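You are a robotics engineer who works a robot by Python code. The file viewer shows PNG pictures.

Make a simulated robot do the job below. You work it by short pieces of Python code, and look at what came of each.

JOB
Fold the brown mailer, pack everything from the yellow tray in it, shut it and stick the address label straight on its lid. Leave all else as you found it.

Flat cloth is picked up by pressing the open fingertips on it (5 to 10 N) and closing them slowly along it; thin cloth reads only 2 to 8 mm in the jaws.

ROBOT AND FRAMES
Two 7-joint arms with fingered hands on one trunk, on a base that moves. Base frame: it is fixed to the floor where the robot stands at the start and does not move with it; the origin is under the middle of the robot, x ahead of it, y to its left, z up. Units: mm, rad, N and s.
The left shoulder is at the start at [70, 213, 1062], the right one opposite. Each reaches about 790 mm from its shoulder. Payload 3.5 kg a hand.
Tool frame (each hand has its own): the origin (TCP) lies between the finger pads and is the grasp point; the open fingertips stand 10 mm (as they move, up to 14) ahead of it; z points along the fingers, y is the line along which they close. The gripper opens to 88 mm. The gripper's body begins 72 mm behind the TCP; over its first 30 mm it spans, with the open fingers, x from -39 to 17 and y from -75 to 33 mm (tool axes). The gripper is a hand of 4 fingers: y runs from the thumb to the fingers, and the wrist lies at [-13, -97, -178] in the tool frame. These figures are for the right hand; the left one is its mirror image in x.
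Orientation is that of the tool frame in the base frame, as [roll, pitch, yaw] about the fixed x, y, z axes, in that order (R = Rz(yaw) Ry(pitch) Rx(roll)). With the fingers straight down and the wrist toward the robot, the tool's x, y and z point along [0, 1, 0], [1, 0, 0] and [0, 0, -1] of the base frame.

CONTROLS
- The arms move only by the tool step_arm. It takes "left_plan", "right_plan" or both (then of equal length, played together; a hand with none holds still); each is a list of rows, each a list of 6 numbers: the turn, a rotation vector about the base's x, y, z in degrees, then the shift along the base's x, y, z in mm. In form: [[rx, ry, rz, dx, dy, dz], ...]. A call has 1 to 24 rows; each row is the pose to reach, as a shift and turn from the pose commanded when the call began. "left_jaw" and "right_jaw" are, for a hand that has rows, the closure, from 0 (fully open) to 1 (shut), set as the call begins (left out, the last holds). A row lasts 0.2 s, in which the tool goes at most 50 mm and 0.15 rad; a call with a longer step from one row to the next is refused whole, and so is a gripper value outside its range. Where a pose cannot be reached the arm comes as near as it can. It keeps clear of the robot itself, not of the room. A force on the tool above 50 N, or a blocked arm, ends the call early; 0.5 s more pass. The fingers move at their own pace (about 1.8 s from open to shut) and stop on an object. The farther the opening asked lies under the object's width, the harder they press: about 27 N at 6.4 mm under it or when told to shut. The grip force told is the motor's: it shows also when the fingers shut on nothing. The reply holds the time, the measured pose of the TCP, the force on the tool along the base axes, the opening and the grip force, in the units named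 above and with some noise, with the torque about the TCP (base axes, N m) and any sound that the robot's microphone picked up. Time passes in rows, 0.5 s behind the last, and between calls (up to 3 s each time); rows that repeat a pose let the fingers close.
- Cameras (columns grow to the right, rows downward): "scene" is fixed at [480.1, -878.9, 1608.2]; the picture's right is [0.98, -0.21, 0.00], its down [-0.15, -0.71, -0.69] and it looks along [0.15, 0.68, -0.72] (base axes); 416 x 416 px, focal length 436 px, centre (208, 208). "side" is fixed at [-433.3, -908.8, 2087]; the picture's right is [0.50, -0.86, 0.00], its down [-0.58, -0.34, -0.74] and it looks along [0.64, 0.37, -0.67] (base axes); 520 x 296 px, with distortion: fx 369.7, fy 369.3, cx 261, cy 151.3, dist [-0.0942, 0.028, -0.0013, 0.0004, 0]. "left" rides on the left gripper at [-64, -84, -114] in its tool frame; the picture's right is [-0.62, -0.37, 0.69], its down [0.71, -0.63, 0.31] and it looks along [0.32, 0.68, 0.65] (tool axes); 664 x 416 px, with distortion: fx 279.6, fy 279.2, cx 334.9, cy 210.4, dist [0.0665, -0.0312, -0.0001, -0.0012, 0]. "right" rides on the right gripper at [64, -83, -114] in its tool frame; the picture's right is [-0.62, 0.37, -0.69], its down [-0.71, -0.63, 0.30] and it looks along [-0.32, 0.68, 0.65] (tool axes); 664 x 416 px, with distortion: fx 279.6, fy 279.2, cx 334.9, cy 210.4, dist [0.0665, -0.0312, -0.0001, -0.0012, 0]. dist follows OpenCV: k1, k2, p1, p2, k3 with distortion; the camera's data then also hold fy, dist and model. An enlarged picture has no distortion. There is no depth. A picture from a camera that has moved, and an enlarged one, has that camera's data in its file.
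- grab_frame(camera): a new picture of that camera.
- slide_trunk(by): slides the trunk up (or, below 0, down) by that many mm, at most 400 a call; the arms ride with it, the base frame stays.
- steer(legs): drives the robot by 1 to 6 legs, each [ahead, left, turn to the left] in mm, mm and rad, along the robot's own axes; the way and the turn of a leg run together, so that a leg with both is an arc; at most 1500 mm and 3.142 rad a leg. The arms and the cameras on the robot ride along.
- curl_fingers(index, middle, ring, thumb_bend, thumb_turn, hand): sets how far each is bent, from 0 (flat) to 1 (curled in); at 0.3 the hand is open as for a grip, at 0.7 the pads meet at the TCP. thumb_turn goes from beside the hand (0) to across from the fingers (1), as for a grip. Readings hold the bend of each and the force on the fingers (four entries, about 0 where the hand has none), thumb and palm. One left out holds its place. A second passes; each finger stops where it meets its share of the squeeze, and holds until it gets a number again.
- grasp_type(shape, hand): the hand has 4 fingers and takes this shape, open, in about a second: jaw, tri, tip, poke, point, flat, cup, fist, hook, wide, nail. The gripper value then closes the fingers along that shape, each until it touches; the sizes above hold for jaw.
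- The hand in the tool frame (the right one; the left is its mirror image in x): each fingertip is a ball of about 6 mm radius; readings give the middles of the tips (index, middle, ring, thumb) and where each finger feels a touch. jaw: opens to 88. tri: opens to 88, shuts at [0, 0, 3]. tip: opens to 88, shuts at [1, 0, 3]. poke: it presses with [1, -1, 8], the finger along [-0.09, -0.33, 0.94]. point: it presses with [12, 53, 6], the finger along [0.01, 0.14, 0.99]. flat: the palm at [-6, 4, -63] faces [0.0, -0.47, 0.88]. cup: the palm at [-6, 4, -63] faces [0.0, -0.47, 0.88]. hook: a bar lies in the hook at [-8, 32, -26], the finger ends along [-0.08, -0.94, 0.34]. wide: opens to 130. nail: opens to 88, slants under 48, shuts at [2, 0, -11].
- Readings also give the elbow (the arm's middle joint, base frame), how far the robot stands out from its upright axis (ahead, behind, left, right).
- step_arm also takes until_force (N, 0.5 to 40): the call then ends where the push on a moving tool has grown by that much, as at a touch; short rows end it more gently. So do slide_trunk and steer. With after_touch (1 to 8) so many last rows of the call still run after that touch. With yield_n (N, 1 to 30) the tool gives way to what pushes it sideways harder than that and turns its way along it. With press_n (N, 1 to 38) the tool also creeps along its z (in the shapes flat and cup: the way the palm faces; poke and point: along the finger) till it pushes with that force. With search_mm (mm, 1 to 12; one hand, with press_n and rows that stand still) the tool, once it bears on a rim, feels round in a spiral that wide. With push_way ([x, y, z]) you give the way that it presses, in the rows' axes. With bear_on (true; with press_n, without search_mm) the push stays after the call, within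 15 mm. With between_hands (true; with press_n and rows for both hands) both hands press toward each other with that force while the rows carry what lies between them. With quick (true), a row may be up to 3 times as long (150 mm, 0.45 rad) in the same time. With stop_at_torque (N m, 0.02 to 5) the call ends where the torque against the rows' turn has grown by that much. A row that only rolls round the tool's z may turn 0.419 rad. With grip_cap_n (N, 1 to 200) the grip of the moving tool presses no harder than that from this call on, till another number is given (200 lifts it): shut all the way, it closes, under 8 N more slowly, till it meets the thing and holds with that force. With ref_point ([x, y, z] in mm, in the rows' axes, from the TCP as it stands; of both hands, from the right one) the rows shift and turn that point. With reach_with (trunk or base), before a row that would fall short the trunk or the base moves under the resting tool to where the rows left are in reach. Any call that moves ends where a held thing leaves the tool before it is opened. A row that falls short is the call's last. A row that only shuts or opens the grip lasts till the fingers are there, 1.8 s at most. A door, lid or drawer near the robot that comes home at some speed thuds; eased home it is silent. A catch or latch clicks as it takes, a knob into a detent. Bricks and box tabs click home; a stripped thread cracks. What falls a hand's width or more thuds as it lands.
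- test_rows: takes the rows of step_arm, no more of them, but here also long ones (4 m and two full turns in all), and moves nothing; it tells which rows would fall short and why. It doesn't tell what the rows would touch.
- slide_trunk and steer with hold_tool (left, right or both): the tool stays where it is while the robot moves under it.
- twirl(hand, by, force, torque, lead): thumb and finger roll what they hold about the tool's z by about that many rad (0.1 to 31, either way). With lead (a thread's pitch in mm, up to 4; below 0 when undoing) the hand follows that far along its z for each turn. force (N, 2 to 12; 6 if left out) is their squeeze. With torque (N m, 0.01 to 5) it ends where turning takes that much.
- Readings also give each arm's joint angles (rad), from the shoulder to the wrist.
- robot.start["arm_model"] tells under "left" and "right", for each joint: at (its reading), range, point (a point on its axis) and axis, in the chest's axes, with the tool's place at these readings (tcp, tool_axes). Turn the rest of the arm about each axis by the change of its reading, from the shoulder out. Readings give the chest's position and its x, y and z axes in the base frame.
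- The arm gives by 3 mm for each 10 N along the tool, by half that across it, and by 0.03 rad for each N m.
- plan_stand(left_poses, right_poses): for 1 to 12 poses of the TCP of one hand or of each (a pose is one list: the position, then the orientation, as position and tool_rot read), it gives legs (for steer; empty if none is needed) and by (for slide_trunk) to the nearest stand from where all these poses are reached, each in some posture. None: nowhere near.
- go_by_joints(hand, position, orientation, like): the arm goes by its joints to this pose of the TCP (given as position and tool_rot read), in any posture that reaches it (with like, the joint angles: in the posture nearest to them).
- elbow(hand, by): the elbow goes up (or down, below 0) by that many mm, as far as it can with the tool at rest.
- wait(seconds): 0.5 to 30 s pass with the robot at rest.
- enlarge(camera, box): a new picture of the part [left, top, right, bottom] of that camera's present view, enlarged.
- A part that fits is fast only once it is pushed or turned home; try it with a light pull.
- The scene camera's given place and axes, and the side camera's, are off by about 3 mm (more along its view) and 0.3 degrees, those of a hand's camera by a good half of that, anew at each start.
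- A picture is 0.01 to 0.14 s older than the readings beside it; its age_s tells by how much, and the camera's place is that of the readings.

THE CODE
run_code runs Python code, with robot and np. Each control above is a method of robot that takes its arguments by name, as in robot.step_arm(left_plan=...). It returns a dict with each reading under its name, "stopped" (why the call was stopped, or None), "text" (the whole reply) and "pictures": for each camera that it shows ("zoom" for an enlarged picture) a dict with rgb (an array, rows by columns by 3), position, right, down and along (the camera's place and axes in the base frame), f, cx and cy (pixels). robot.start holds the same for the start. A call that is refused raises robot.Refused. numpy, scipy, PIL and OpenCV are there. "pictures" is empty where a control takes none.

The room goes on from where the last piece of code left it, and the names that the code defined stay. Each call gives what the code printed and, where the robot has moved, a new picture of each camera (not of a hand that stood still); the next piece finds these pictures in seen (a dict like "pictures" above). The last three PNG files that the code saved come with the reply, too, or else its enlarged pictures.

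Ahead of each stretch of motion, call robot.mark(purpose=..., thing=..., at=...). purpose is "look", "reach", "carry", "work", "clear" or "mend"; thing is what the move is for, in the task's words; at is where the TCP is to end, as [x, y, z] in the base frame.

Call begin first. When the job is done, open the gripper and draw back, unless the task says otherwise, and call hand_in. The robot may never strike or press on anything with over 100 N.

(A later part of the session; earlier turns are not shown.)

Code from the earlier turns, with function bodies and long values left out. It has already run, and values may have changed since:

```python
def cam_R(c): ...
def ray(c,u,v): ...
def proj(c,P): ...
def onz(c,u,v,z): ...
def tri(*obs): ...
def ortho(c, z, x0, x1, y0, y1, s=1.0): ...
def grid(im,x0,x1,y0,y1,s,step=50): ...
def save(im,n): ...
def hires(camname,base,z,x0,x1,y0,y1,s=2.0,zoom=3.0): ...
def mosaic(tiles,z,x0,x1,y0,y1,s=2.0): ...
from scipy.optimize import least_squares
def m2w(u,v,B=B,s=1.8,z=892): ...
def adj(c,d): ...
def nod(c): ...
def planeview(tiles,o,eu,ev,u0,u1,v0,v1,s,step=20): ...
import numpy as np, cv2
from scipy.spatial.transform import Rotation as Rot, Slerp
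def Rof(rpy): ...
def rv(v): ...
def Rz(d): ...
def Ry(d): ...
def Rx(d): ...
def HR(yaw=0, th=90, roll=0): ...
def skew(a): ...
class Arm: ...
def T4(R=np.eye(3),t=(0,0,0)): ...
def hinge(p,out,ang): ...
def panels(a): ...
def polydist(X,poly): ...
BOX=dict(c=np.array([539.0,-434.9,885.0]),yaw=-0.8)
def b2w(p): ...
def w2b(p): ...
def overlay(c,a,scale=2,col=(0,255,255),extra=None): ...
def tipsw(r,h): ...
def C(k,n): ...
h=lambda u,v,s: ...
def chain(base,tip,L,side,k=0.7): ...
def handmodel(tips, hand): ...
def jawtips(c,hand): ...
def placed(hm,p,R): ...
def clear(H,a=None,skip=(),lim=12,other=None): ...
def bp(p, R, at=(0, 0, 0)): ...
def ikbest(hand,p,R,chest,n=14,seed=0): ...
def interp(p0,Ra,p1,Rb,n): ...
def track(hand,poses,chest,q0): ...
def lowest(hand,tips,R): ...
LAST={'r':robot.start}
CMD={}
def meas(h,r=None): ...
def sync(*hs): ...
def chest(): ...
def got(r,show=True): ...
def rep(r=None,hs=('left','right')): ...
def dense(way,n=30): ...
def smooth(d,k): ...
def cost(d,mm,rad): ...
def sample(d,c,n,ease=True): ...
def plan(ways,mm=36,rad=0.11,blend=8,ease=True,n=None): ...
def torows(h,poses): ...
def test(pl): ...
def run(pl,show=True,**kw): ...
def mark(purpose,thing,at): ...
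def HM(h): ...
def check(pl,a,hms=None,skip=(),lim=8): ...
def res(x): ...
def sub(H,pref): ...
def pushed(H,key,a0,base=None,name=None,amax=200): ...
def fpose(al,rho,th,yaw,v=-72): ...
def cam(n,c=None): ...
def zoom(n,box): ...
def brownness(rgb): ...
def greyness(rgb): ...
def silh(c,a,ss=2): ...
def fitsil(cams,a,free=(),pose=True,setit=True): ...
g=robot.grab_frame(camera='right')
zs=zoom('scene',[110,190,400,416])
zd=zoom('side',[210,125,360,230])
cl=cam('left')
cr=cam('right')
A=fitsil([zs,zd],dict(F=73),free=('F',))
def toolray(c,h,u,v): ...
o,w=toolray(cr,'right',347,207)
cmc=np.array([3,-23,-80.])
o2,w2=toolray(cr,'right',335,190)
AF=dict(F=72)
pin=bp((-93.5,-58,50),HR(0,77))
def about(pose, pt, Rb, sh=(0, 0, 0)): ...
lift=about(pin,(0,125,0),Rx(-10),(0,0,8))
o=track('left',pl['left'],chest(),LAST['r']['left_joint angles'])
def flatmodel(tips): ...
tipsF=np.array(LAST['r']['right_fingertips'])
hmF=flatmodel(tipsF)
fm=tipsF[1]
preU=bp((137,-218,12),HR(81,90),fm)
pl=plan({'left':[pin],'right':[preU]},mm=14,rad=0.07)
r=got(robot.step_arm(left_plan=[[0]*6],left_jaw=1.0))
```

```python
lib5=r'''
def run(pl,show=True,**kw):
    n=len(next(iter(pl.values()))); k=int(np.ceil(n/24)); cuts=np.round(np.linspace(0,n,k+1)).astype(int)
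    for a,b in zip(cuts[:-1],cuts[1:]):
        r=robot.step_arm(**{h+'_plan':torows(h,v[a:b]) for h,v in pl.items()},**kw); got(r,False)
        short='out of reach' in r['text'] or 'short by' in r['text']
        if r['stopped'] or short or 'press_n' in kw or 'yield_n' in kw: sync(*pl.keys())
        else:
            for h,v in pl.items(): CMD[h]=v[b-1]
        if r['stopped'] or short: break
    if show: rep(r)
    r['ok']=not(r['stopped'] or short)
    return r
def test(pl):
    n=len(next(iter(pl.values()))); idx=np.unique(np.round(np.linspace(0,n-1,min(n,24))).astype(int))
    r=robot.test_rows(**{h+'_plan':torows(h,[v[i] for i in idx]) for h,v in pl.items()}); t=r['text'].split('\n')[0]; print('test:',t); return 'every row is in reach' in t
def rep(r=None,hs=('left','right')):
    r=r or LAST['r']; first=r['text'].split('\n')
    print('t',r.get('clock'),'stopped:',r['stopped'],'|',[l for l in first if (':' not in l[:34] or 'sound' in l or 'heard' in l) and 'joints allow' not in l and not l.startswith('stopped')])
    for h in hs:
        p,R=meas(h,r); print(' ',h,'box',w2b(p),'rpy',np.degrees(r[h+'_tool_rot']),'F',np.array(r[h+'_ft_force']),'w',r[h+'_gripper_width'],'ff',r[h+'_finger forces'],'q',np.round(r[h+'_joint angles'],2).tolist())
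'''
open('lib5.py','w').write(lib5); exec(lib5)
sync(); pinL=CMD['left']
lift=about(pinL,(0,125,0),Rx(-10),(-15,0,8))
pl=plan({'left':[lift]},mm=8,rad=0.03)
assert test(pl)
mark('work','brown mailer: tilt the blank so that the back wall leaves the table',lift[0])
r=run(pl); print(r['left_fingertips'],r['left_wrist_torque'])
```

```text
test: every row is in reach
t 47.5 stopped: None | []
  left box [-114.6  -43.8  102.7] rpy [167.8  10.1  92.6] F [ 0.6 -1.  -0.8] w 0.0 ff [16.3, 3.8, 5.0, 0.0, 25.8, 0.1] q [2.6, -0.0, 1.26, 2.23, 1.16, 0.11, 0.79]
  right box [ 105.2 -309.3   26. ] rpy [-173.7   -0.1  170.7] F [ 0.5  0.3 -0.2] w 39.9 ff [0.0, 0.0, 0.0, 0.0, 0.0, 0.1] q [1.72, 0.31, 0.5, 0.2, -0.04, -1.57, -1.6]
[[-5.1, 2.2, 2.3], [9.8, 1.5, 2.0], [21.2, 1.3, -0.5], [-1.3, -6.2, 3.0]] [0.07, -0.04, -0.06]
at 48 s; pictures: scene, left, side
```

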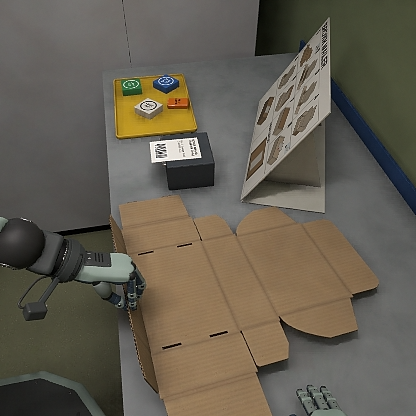

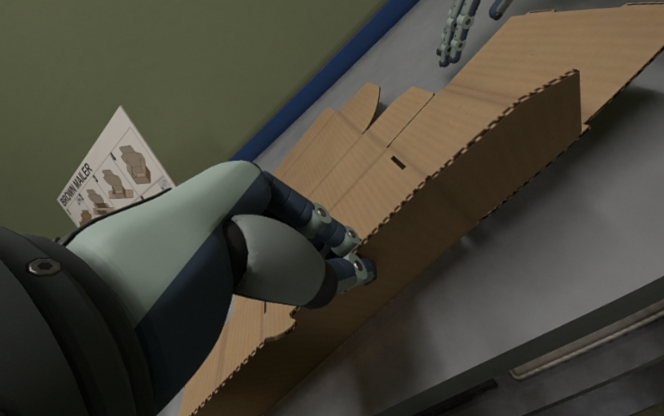

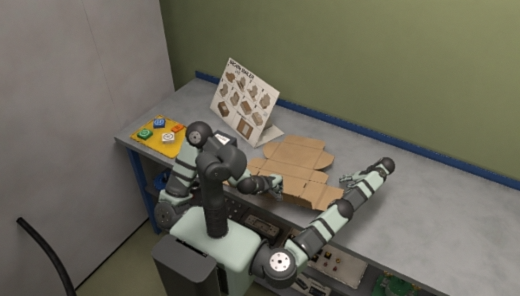

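```python
_panels0=globals().get('_panels0',panels)
def panels(a):
    P=_panels0(a)
    if any(k in a for k in ('tu','tv','tw','rx','ry','rz')):
        g=lambda k:a.get(k,0); R=Rz(g('rz'))@Ry(g('ry'))@Rx(g('rx')); t=np.array([g('tu'),g('tv'),g('tw')])
        P={k:v@R.T+t for k,v in P.items()}
    return P
zs=zoom('scene',[100,190,400,416]); zd=zoom('side',[210,125,360,230]); cl=cam('left'); cr=cam('right')
A=fitsil([zs,zd,cr],dict(F=68,tu=-15,tw=25,rx=-10,ry=1.5),free=('tu','tv','tw','rx','ry','rz'),pose=False)
save(overlay(zs,A,2.2),'v1.png'); save(overlay(cl,A,1.6),'v2.png'); save(overlay(cr,A,1.6,extra=tipsw(r,'right')),'v3.png')
print(panels(A)['B'],panels(A)['eBR'])
```

```text
box [ 555.3 -436.7  881. ] 2.87 {'tu': -20.1, 'tv': 8.9, 'tw': 7.1, 'rx': -2.4, 'ry': -0.4, 'rz': 2.6}
[[  61.8 -103.1   11.2]
 [  51.2  127.9    1.7]
 [ 126.2  131.4    2.3]
 [ 136.7  -99.6   11.8]] [[  64.8 -102.9   11.2]
 [  68.1 -175.1   14.2]
 [ 122.  -172.6   14.6]
 [ 132.9 -146.8   13.7]
 [ 133.7  -99.7   11.8]]
at 48 s; pictures: v1.png, v2.png, v3.png
```

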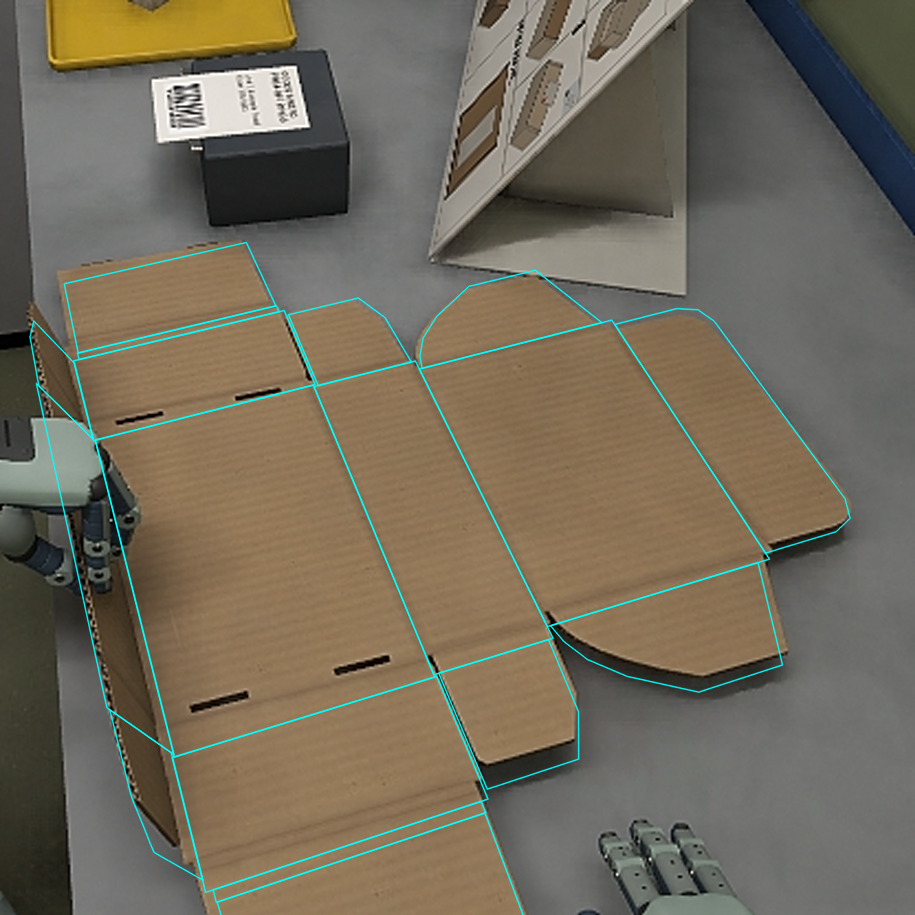

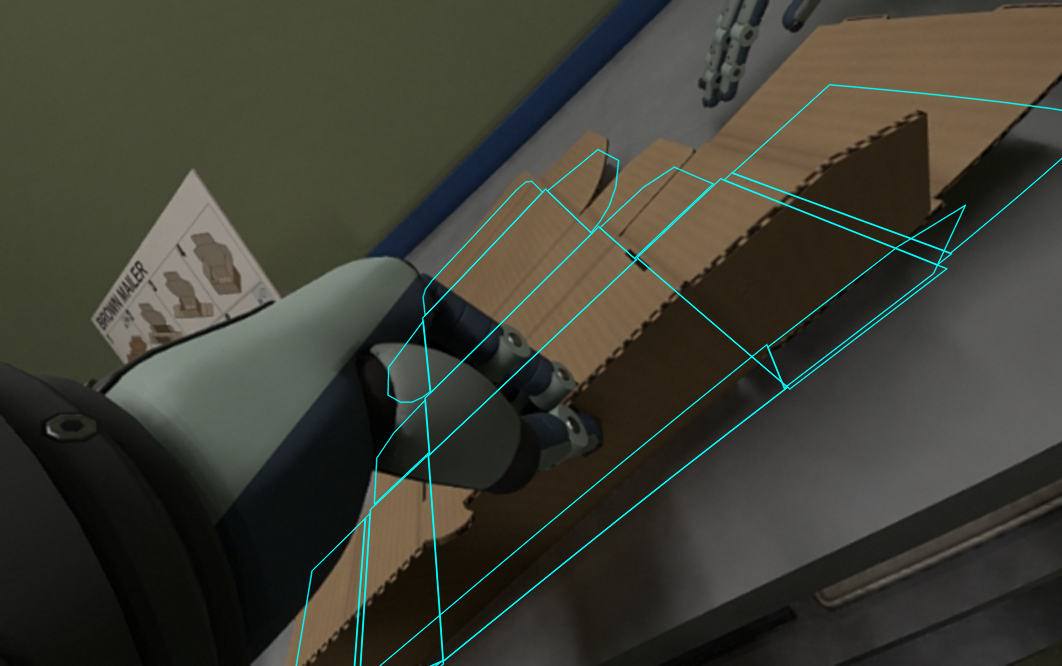

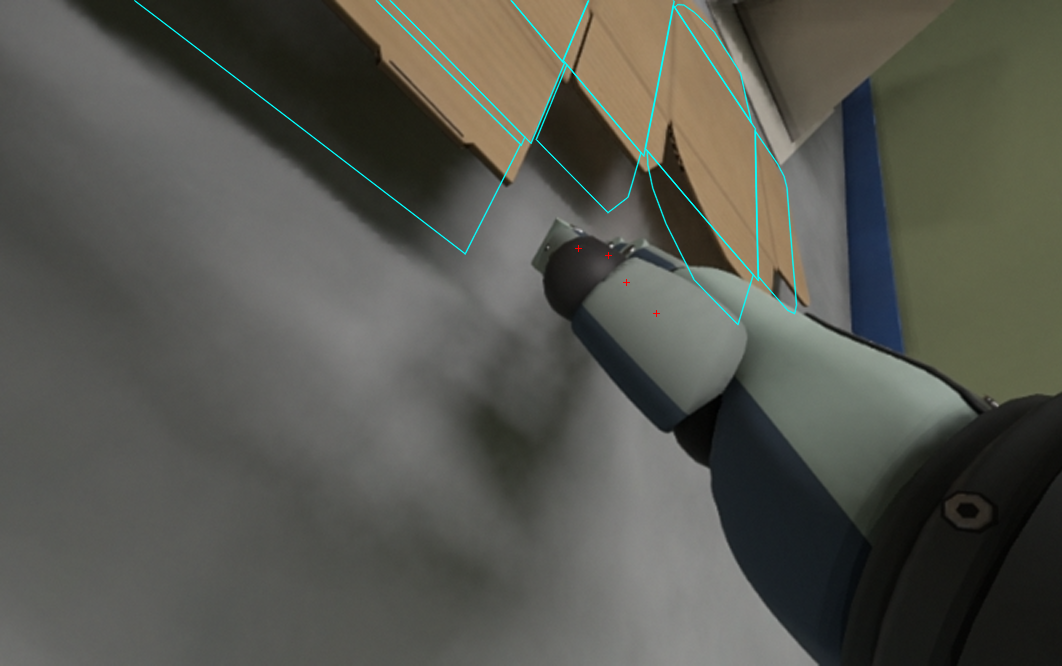

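```python
lib6=r'''
SLOT={'LB':(40.6,112.1,0),'LF':(-40.6,112.1,0),'RB':(40.6,-112.1,0),'RF':(-40.6,-112.1,0)}
def mpt(a,key,P=None):
    if key in SLOT:
        g=lambda k:a.get(k,0); return Rz(g('rz'))@Ry(g('ry'))@Rx(g('rx'))@np.array(SLOT[key],float)+[g('tu'),g('tv'),g('tw')]
    P=P or panels(a); return P[key[0]][key[1]]
def fitpts(obs,a,free,prior=30):
    def f(x):
        d=dict(a); d.update(zip(free,x)); P=panels(d); r=[]
        for c,s,uv,key in obs:
            W=b2w(mpt(d,key,P)); z=(W-c['position'])@c['along']
            r+=list((proj(c,W)[0]-((np.array(uv)+0.5)/s-0.5))*z/c['f'])
        return np.r_[r,(x-x0)/prior]
    x0=np.array([a.get(k,0) for k in free],float); so=least_squares(f,x0,loss='soft_l1',f_scale=1.5)
    d=dict(a); d.update({k:round(float(v),1) for k,v in zip(free,so.x)})
    print({k:d[k] for k in free}); print('res mm',np.round(np.linalg.norm(so.fun[:2*len(obs)].reshape(-1,2),axis=1),1).tolist()); return d
def absorb(a):
    # move tu, tv, rz into BOX
    BOX['c']=b2w((a.pop('tu',0),a.pop('tv',0),0)); BOX['yaw']+=a.pop('rz',0); print('BOX',BOX); return a
'''
open('lib6.py','w').write(lib6); exec(lib6)
ob=[(zs,2.2,(484,764),('eBR',1)),(zs,2.2,(574,739),('eBR',2)),(zs,2.2,(708,675),('dR',4)),(zs,2.2,(786,651),('dR',5)),(zs,2.2,(767,545),('lid',3)),
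(zs,2.2,(431,657),('base',1)),(zs,2.2,(362,665),'RB'),(zs,2.2,(219,702),'RF'),(zs,2.2,(258,394),'LB'),(zs,2.2,(139,418),'LF'),(zs,2.2,(57,273),('IL',3)),(zs,2.2,(536,274),('dL',5)),
(cr,1.6,(508,181),('IR',2)),(cr,1.6,(569,79),('eBR',1)),(cr,1.6,(648,168),('eBR',2)),(cl,1.6,(927,114),('eFR',2)),(cl,1.6,(637,259),'RB')]
A=fitpts(ob,dict(F=70,tu=-15,tw=25,rx=-8),('tu','tv','tw','rx','ry','rz','B','SR','SL','dL','F','lid'))
save(overlay(zs,A,2.2),'v1.png'); save(overlay(cl,A,1.6),'v2.png'); save(overlay(cr,A,1.6,extra=tipsw(r,'right')),'v3.png')
print(panels(A)['B'],panels(A)['eBR'],panels(A)['IR']); print(LAST['r']['right_fingertips'],w2b(tipsw(LAST['r'],'right')))
```

```text
{'tu': -25.9, 'tv': 8.7, 'tw': 29.5, 'rx': -6.7, 'ry': 1.9, 'rz': 1.7, 'B': 1.6, 'SR': -0.2, 'SL': 2.8, 'dL': -0.2, 'F': 72.7, 'lid': -0.7}
res mm [3.5, 0.4, 5.2, 1.2, 2.7, 3.1, 0.4, 0.5, 0.6, 0.9, 1.2, 1.9, 1.3, 1.9, 1.7, 0.3, 0.3]
[[  54.5 -104.    39.3]
 [  46.8  125.7   12.3]
 [ 121.8  128.1   11.9]
 [ 129.5 -101.5   38.9]] [[  57.5 -103.9   39.2]
 [  60.  -175.7   47.7]
 [ 113.9 -173.9   47.4]
 [ 125.1 -148.4   44.4]
 [ 126.5 -101.6   38.9]] [[ -92.7 -191.9   53.7]
 [  54.1 -187.5   48.9]
 [  54.1 -260.6   57.3]
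 [ -87.8 -264.8   62. ]]
[[9.9, 80.3, -21.0], [-8.4, 88.6, -15.6], [-26.8, 83.2, -21.6], [32.6, 34.0, -39.9]] [[ 112.8 -226.9   38.1]
 [ 132.3 -223.3   31.8]
 [ 149.3 -231.7   38.3]
 [  81.4 -265.1   62. ]]
at 48 s; pictures: v1.png, v2.png, v3.png
```

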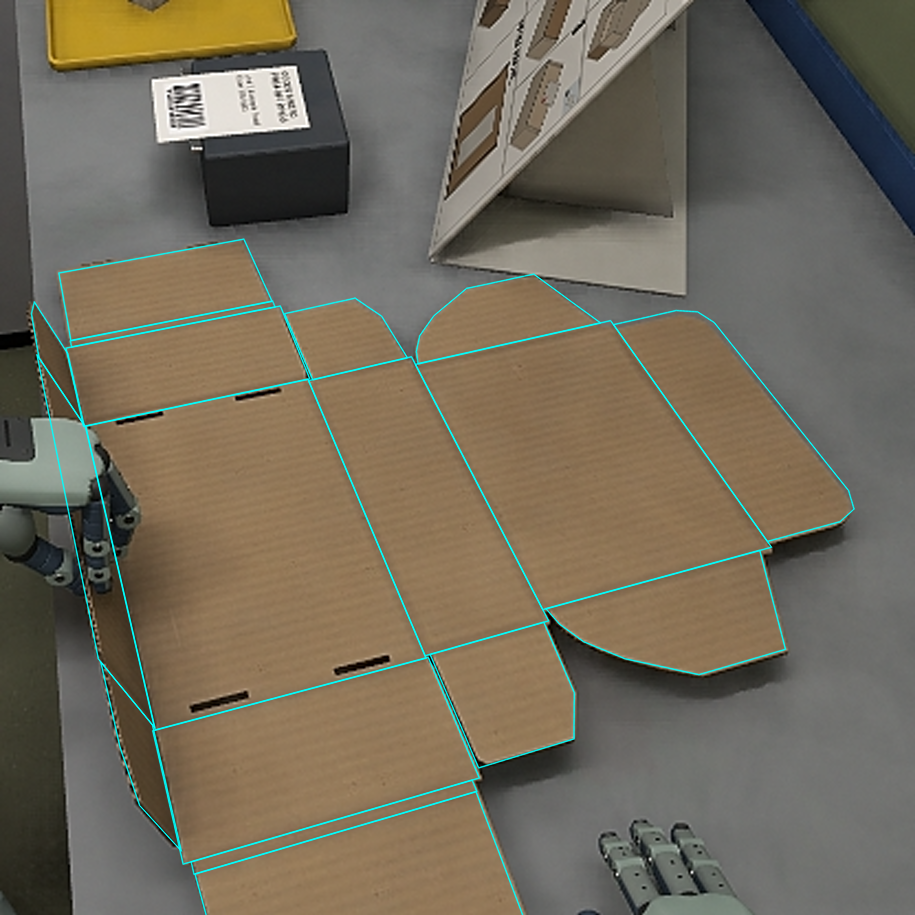

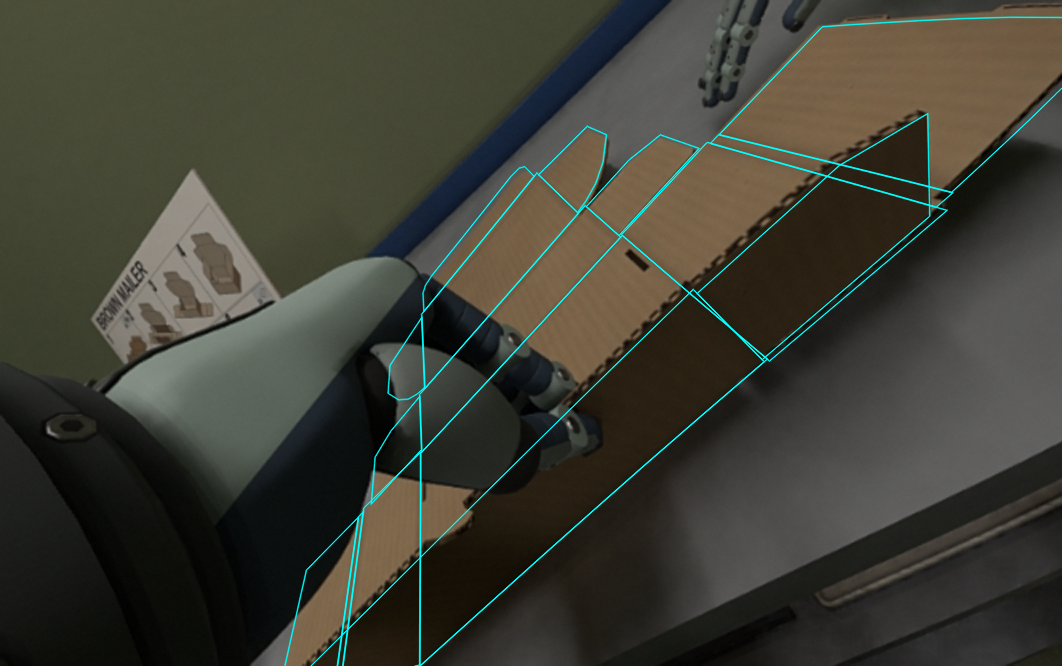

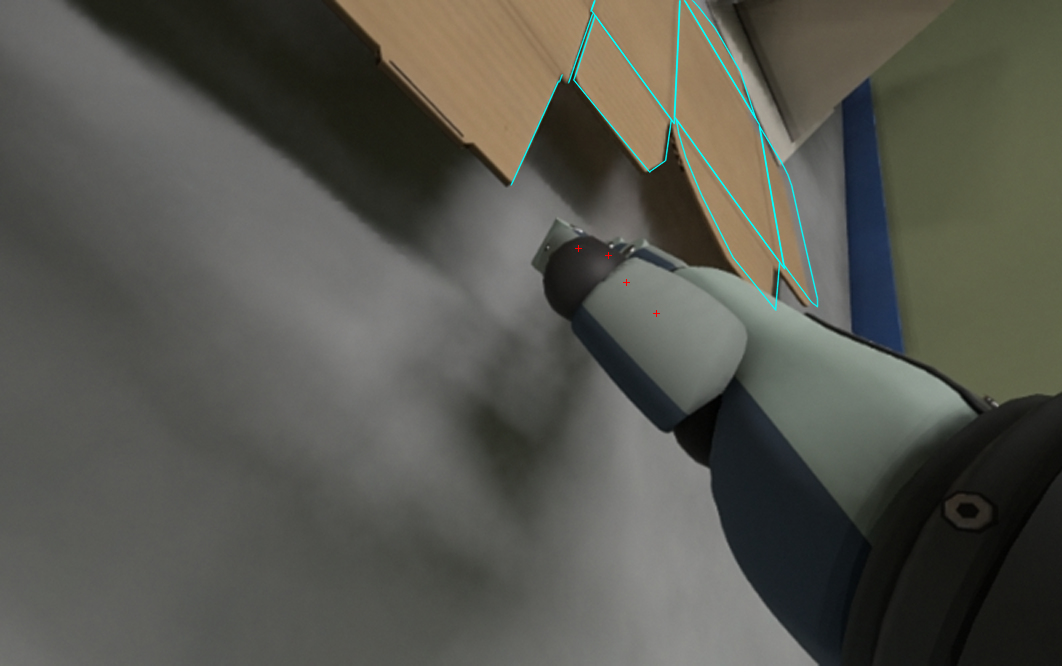

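```python
def flatmodel(tips):
    X_,r_,n_=handmodel(tips,'right'); k=np.array([not s.startswith('thumb') for s in n_]); S_=[]
    ch=[((10,-23,-80),13),((38,-8,-56),10),((43,18,-40),8),(tuple(tips[3]),6.5)]
    for i in range(3):
        for t in np.linspace(0,1,7): S_.append((*(np.array(ch[i][0])*(1-t)+np.array(ch[i+1][0])*t),ch[i][1]*(1-t)+ch[i+1][1]*t,'thumb%d'%(i+1)))
    return np.vstack([X_[k],[s[:3] for s in S_]]),np.r_[r_[k],[s[3] for s in S_]],np.r_[n_[k],[s[4] for s in S_]]
tipsF=np.array(LAST['r']['right_fingertips']); hmF=flatmodel(tipsF); fm=tipsF[1]; fi=tipsF[0]
p,R=meas('right'); H=placed(hmF,p,R)
zr=zoom('right',[300,110,500,290]); save(overlay(zr,{},1.5,extra=sub(H,['thumb'])[0]),'v3.png')
At=dict(A)
wR=[bp((112,-190,12),HR(80,87),fm),bp((112,-150,8.5),HR(81,85),fm),bp((112,-93,8),HR(82,84),fm)]
plU=plan({'right':wR},mm=14,rad=0.06)
e=0; es=[]
for p,R in plU['right']:
    e=pushed(placed(hmF,p,R),'eBR',e,At); es.append(e)
print(es); check(plU,lambda i:dict(At,eBR=es[i]),{'right':hmF},skip=('eBR',),lim=6); test(plU)
```

```text
[0, 0, 0, 0, 0, 0, 2, 6, 10, 20, 24]
right 11 rows; ik err 0.0 margin 0.33 q end [ 1.8  0.4  0.6  0.9 -0.3 -1.1 -1.4]
   1 {'IR': ('thumb2', 1.7)}
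   2 {'IR': ('thumb2', 2.7)}
   3 {'IR': ('thumb2', 4.9)}
   4 {'IR': ('thumb1', -0.1)}
   5 {'IR': ('thumb1', -3.6), 'table': ('middle3', 5.8)}
   6 {'IR': ('thumb1', -3.4), 'table': ('middle3', 5.0)}
   7 {'IR': ('thumb1', -3.8), 'table': ('middle3', 4.8)}
   8 {'IR': ('thumb1', -4.2), 'table': ('middle3', 4.7)}
   9 {'SR': ('thumb2', 4.6), 'TR': ('thumb1', 2.0), 'IR': ('thumb1', -4.5), 'table': ('middle3', 4.6)}
   10 {'B': ('index2', 5.4), 'SR': ('thumb1', -1.2), 'TR': ('thumb1', -4.2), 'IR': ('thumb1', -4.7), 'table': ('middle3', 4.5)}
test: every row is in reach
at 48 s; pictures: scene, side, v3.png
```

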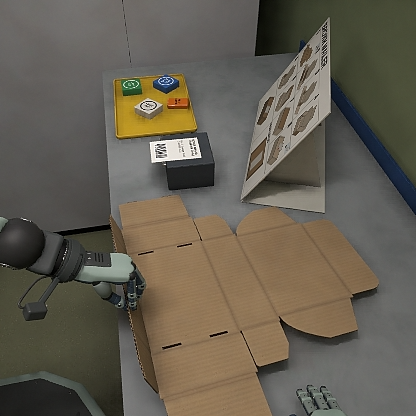

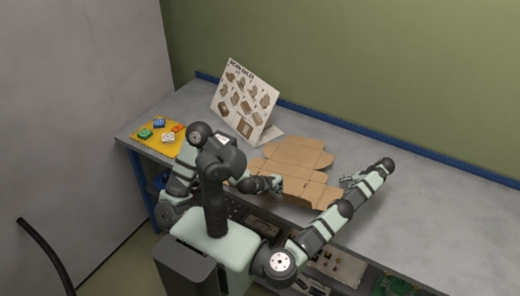

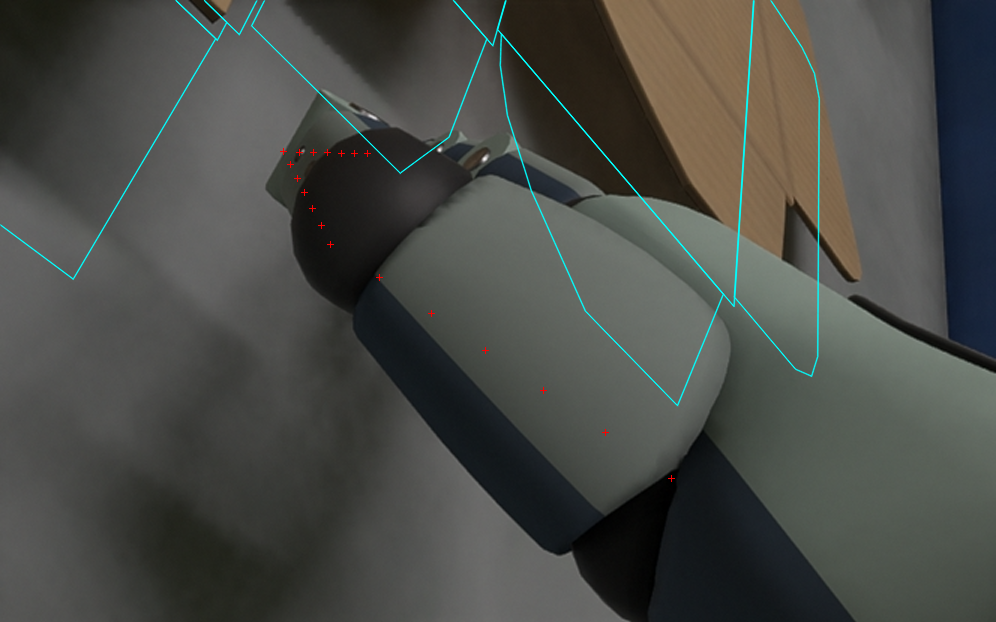

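```python
wR=[bp((123,-190,14),HR(82,88),fm),bp((121,-150,8.5),HR(84,85),fm),bp((119,-93,8),HR(85,84),fm)]
plU=plan({'right':wR},mm=14,rad=0.06)
e=0; es=[]
for p,R in plU['right']:
    e=pushed(placed(hmF,p,R),'eBR',e,At); es.append(e)
print(es); check(plU,lambda i:dict(At,eBR=es[i]),{'right':hmF},skip=('eBR','table'),lim=4)
if test(plU):
    mark('reach','brown mailer: under the back wall',plU['right'][-1][0])
    r=run(plU); print(r.get('right_touch'),w2b(tipsw(r,'right')))
    save(cv2.resize(zoom('scene',[190,280,350,416])['rgb'],None,fx=2,fy=2),'v1.png')
```

```text
[0, 0, 0, 0, 0, 0, 2, 6, 10, 20, 23]
right 11 rows; ik err 0.2 margin 0.16 q end [ 1.8  0.3  0.7  0.7 -0.1 -1.2 -1.6]
   4 {'IR': ('thumb1', 4.0)}
   10 {'SR': ('thumb1', 2.7), 'TR': ('thumb1', 3.2), 'IR': ('thumb1', 3.5)}
test: every row is in reach
t 50.9 stopped: None | []
  left box [-114.6  -43.6  102.8] rpy [167.8  10.3  92.6] F [ 0.3 -0.8 -0.9] w 0.0 ff [19.0, 2.9, 3.5, 0.0, 25.2, 0.1] q [2.6, -0.0, 1.26, 2.23, 1.17, 0.11, 0.79]
  right box [  99.3 -175.8  -15.1] rpy [173.4  -0.2 177.7] F [-0.4 -0.8 -0.1] w 40.2 ff [0.1, 0.0, 0.1, 0.0, 0.0, 0.7] q [1.79, 0.34, 0.66, 0.73, -0.12, -1.21, -1.56]
None [[  96.5  -97.9   15. ]
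 [ 115.5  -90.7   10.5]
 [ 133.3  -98.4   15.8]
 [  69.5 -143.7   27.7]]
at 51 s; pictures: scene, right, side, v1.png
```

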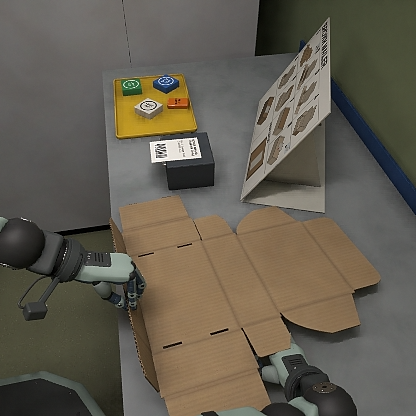

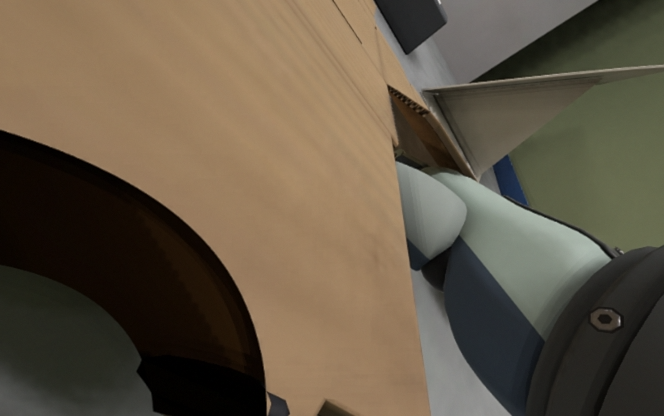

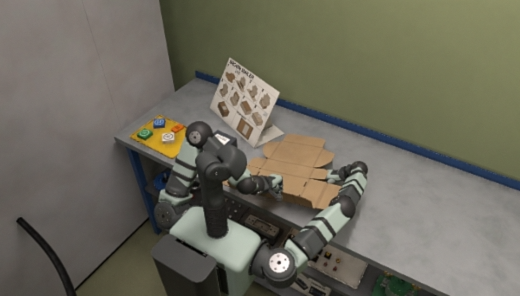

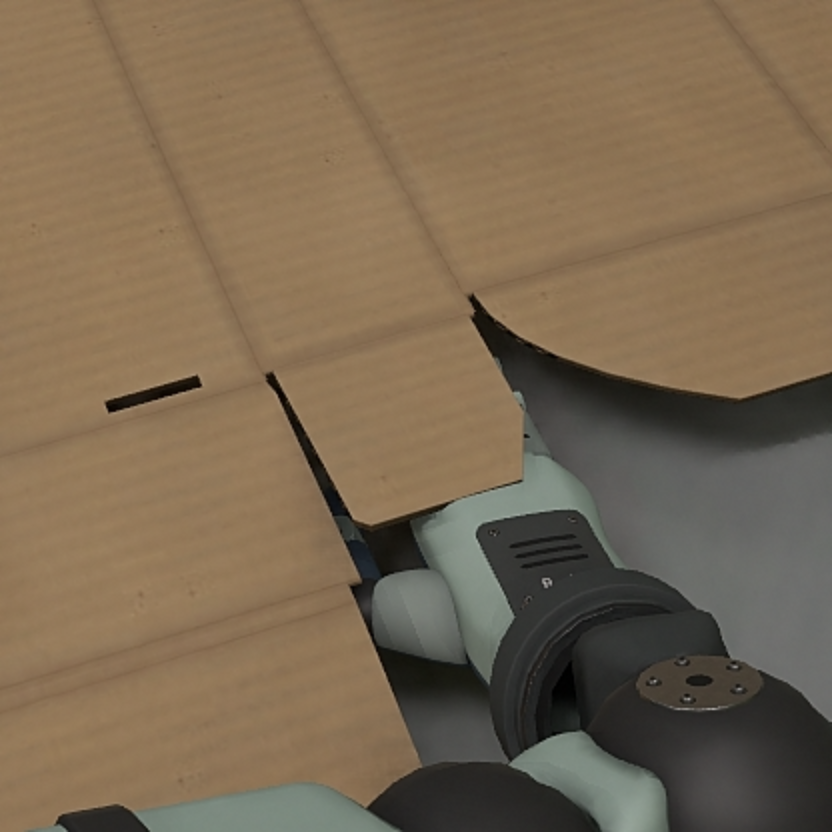

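```python
def Tof(a):
    g=lambda k:a.get(k,0); return T4(Rz(g('rz'))@Ry(g('ry'))@Rx(g('rx')),(g('tu'),g('tv'),g('tw')))
def carry(pose,a0,a1):
    TB=T4(Rz(BOX['yaw']),BOX['c']); T=TB@Tof(a1)@np.linalg.inv(Tof(a0))@np.linalg.inv(TB)
    return T[:3,:3]@pose[0]+T[:3,3],T[:3,:3]@pose[1]
Af=dict(tu=-27,tv=2,rz=-1.3,tw=2.0,rx=0.8)
dn=carry(CMD['left'],At,Af); print(w2b(dn[0]),np.degrees(Rot.from_matrix(dn[1]).as_euler('xyz')))
pl=plan({'left':[dn]},mm=8,rad=0.03)
if test(pl):
    mark('carry','brown mailer: set the blank down',dn[0])
    r=run(pl); print(r.get('right_touch'),w2b(tipsw(r,'right')),r['left_wrist_torque'])
    zs=zoom('scene',[100,190,400,416]); zd=zoom('side',[210,125,360,230])
    save(overlay(zs,dict(Af,F=72,tw=0,rx=0),2.2),'v1.png'); save(overlay(zd,dict(Af,F=72,tw=0,rx=0),2),'v2.png')
```

```text
[-119.1  -54.    63.3] [166.1   2.4  89.1]
test: every row is in reach
t 52.4 stopped: None | []
  left box [-119.3  -53.8   65.1] rpy [166.3   2.8  89.5] F [1.3 0.8 2. ] w 0.0 ff [22.1, 2.4, 2.2, 0.1, 25.8, 0.0] q [2.57, -0.17, 1.23, 2.2, 1.18, 0.15, 0.79]
  right box [  99.6 -175.2  -16.7] rpy [173.3  -0.2 177.7] F [-0.1 -0.4 -0.6] w 42.8 ff [0.0, 0.1, 0.0, 0.0, 0.5, 0.5] q [1.79, 0.34, 0.66, 0.73, -0.12, -1.21, -1.56]
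[None, None, None, [39.6, -1.2, -66.9]] [[  96.8  -97.3   13.5]
 [ 115.8  -90.2    9.1]
 [ 133.6  -97.9   14.4]
 [  63.3 -140.1   30.6]] [-0.02, -0.1, 0.08]
at 53 s; pictures: scene, left, side, v1.png, v2.png
```

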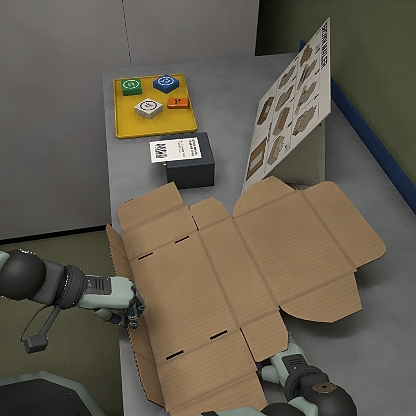

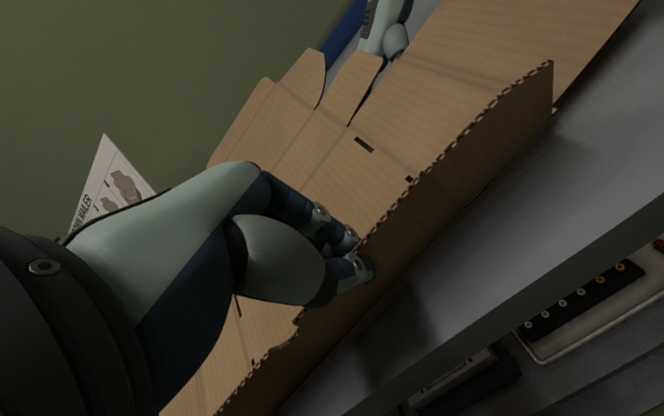

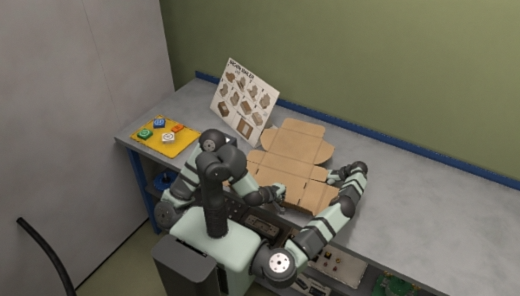

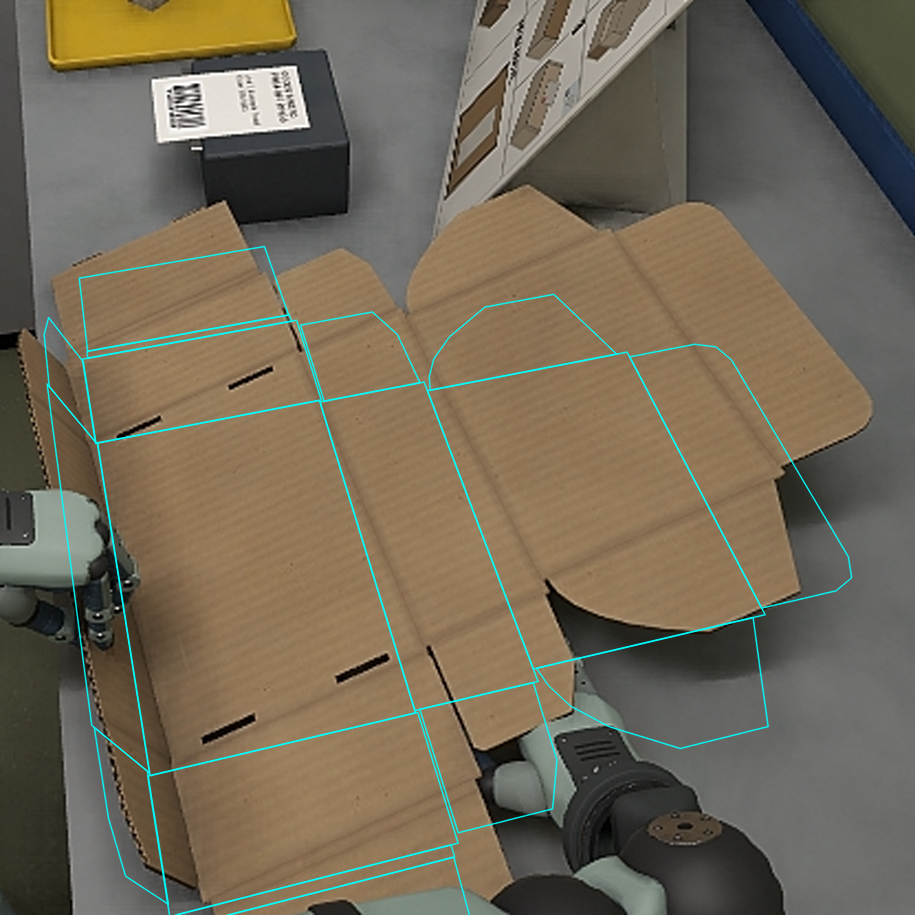

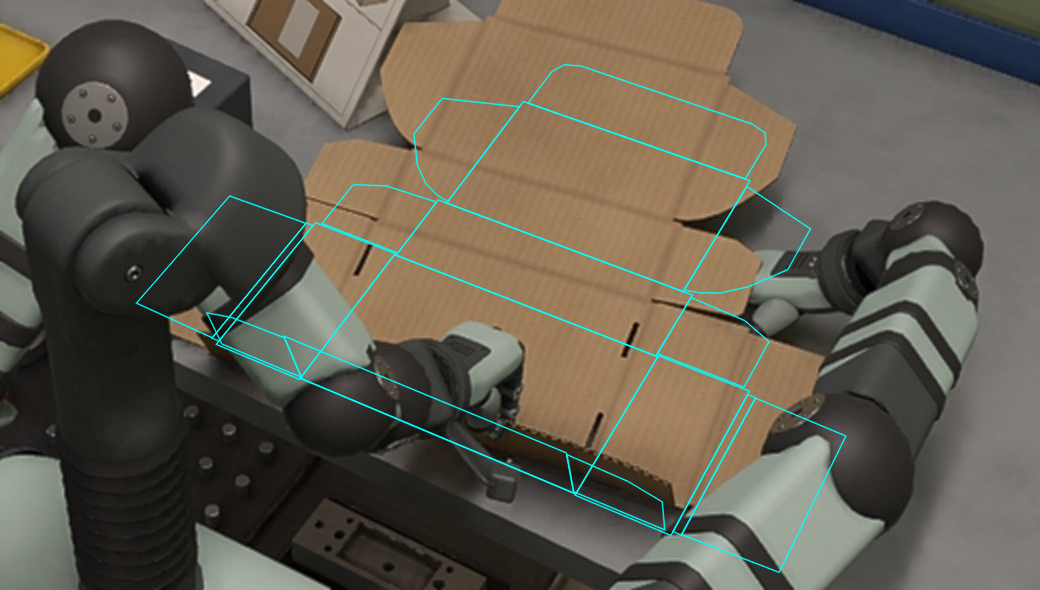

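```python
cl=cam('left')
ob=[(zs,2.2,(482,749),('eBR',1)),(zs,2.2,(573,710),('eBR',2)),(zs,2.2,(711,629),('dR',4)),(zs,2.2,(800,591),('dR',5)),(zs,2.2,(780,466),('lid',3)),
(zs,2.2,(429,647),('base',1)),(zs,2.2,(362,669),'RB'),(zs,2.2,(228,729),'RF'),(zs,2.2,(251,378),'LB'),(zs,2.2,(139,428),'LF'),(zs,2.2,(52,279),('IL',3)),(zs,2.2,(226,202),('IL',2)),(zs,2.2,(528,185),('dL',5)),
(zs,2.2,(478,776),('SR',2)),(zd,2,(630,340),'RB'),(zd,2,(595,430),'RF'),(zd,2,(363,259),'LB'),(zd,2,(797,126),('dR',5)),(zd,2,(399,24),('dL',5)),(zd,2,(746,316),('eBR',1)),
(cl,1,(552,61),('eFR',2)),(cl,1,(363,144),'RB')]
A=fitpts(ob,dict(F=90,tu=-25,tw=25,ry=-17),('tu','tv','tw','rx','ry','rz','B','SR','SL','dL','F','lid','eBR'))
save(overlay(zs,A,2.2),'v1.png'); save(overlay(zd,A,2),'v2.png'); save(overlay(cl,A,1.6),'v3.png')
P=panels(A); print(P['base'],P['B'],P['SR'],b2w(P['dL']),sep='\n')
card=np.array([[712,-201,881],[855,-254,1137],[1019,138,1137],[876,191,881.]])
W=b2w(np.vstack([np.linspace(P['dL'][i],P['dL'][i+1],10) for i in range(6)])); print('dust-card',polydist(W,card).min())
```

```text
{'tu': -25.8, 'tv': 7.4, 'tw': 24.3, 'rx': -1.5, 'ry': -15.7, 'rz': 3.8, 'B': -2.8, 'SR': -0.0, 'SL': 2.4, 'dL': -1.9, 'F': 79.9, 'lid': 4.1, 'eBR': 10.6}
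res mm [2.8, 0.5, 3.8, 2.1, 2.2, 1.9, 1.2, 1.4, 0.4, 0.8, 0.4, 0.4, 2.0, 2.7, 1.0, 0.4, 0.2, 2.2, 3.5, 4.0, 0.7, 0.7]
[[ -92.2 -114.5    5.3]
 [  55.1 -104.7   46.9]
 [  41.3  129.2   40.9]
 [-106.1  119.5   -0.6]]
[[  55.  -103.2   46.8]
 [  41.4  127.7   41. ]
 [ 114.3  132.5   57.7]
 [ 128.   -98.4   63.6]]
[[ -93.5 -114.5    5. ]
 [  56.4 -104.6   47.2]
 [  60.9 -180.4   49.1]
 [ -89.  -190.4    6.9]]
[[ 665.6 -306.5  939.5]
 [ 667.2 -294.2  939.7]
 [ 673.4 -278.4  941.2]
 [ 687.8 -259.6  945.2]
 [ 718.  -234.5  953.9]
 [ 769.3 -228.4  969.7]
 [ 797.6 -290.9  980.2]]
dust-card 10.038020648361224
at 53 s; pictures: v1.png, v2.png, v3.png
```

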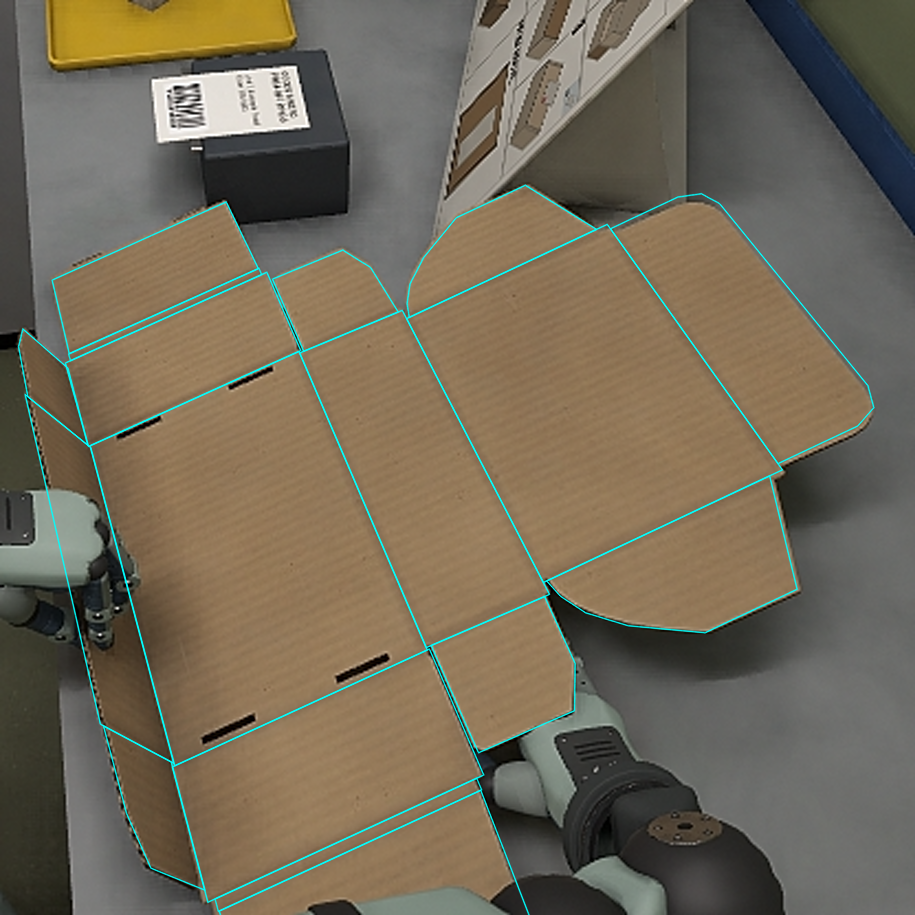

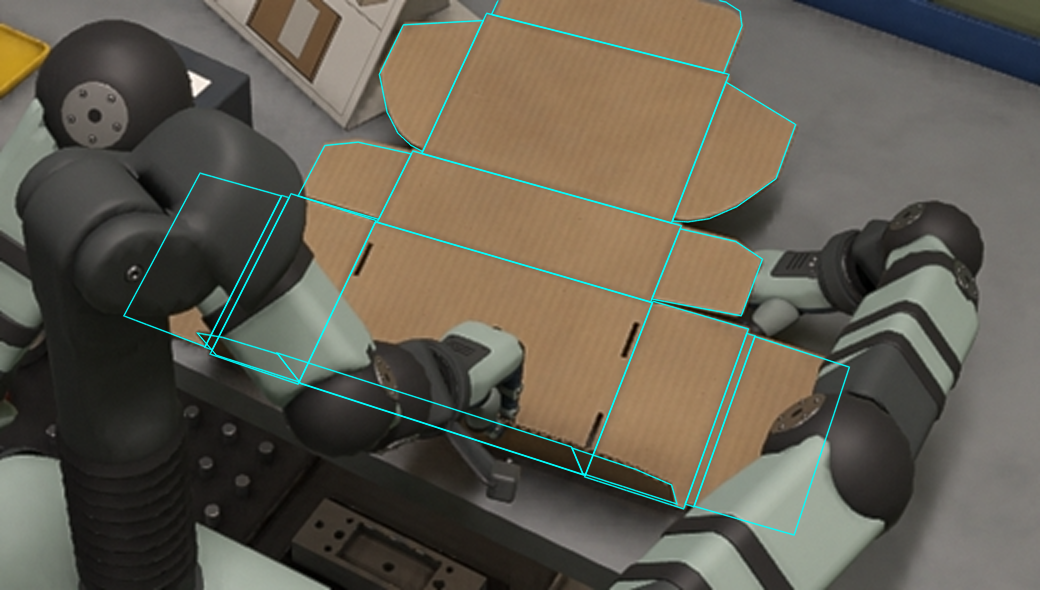

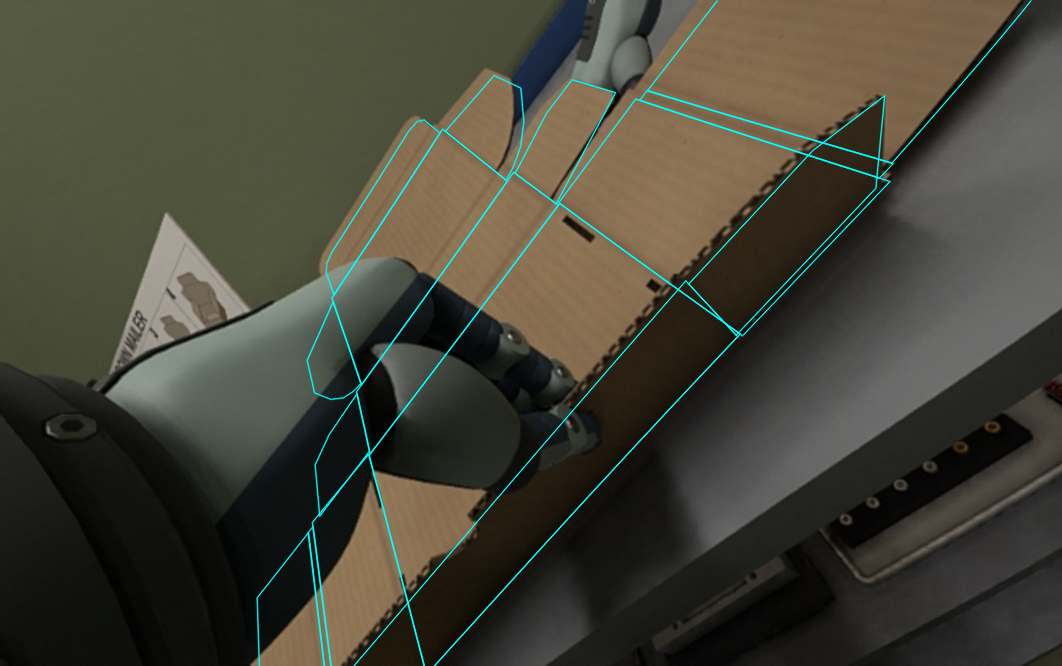

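```python
Z=Rz(BOX['yaw'])
pl=plan({'left':[(CMD['left'][0]+Z@[4,-22,-1],CMD['left'][1])],'right':[(CMD['right'][0]+Z@[0,-22,0],CMD['right'][1])]},n=4)
if test(pl):
    mark('carry','brown mailer: away from the card',pl['left'][-1][0])
    r=run(pl); print(r.get('right_touch'),w2b(tipsw(r,'right')),r['left_wrist_torque'])
    zs=zoom('scene',[100,190,400,416]); zd=zoom('side',[210,125,360,230]); cl=cam('left')
    A2=dict(A,tv=A['tv']-22,tu=A['tu']+2)
    save(overlay(zs,A2,2.2),'v1.png'); save(overlay(zd,A2,2),'v2.png')
```

```text
test: every row is in reach
t 54.3 stopped: None | []
  left box [-116.2  -75.2   63.5] rpy [166.3   2.6  89.6] F [-0.8  0.   0.6] w 0.0 ff [21.1, 2.3, 2.7, 0.0, 26.1, 0.0] q [2.56, -0.23, 1.22, 2.11, 1.18, 0.13, 0.76]
  right box [  99.9 -197.   -14.2] rpy [173.3  -0.2 177.7] F [ 0.7 -0.1 -0.2] w 40.6 ff [0.0, 0.0, 0.0, 0.0, 1.1, 0.3] q [1.77, 0.37, 0.66, 0.67, -0.13, -1.26, -1.57]
[None, None, None, [41.3, -1.9, -72.1]] [[  97.1 -119.1   16. ]
 [ 116.1 -111.9   11.6]
 [ 133.9 -119.6   16.9]
 [  68.4 -162.8   35.5]] [0.0, -0.04, 0.03]
at 54 s; pictures: scene, right, left, side, v1.png, v2.png
```

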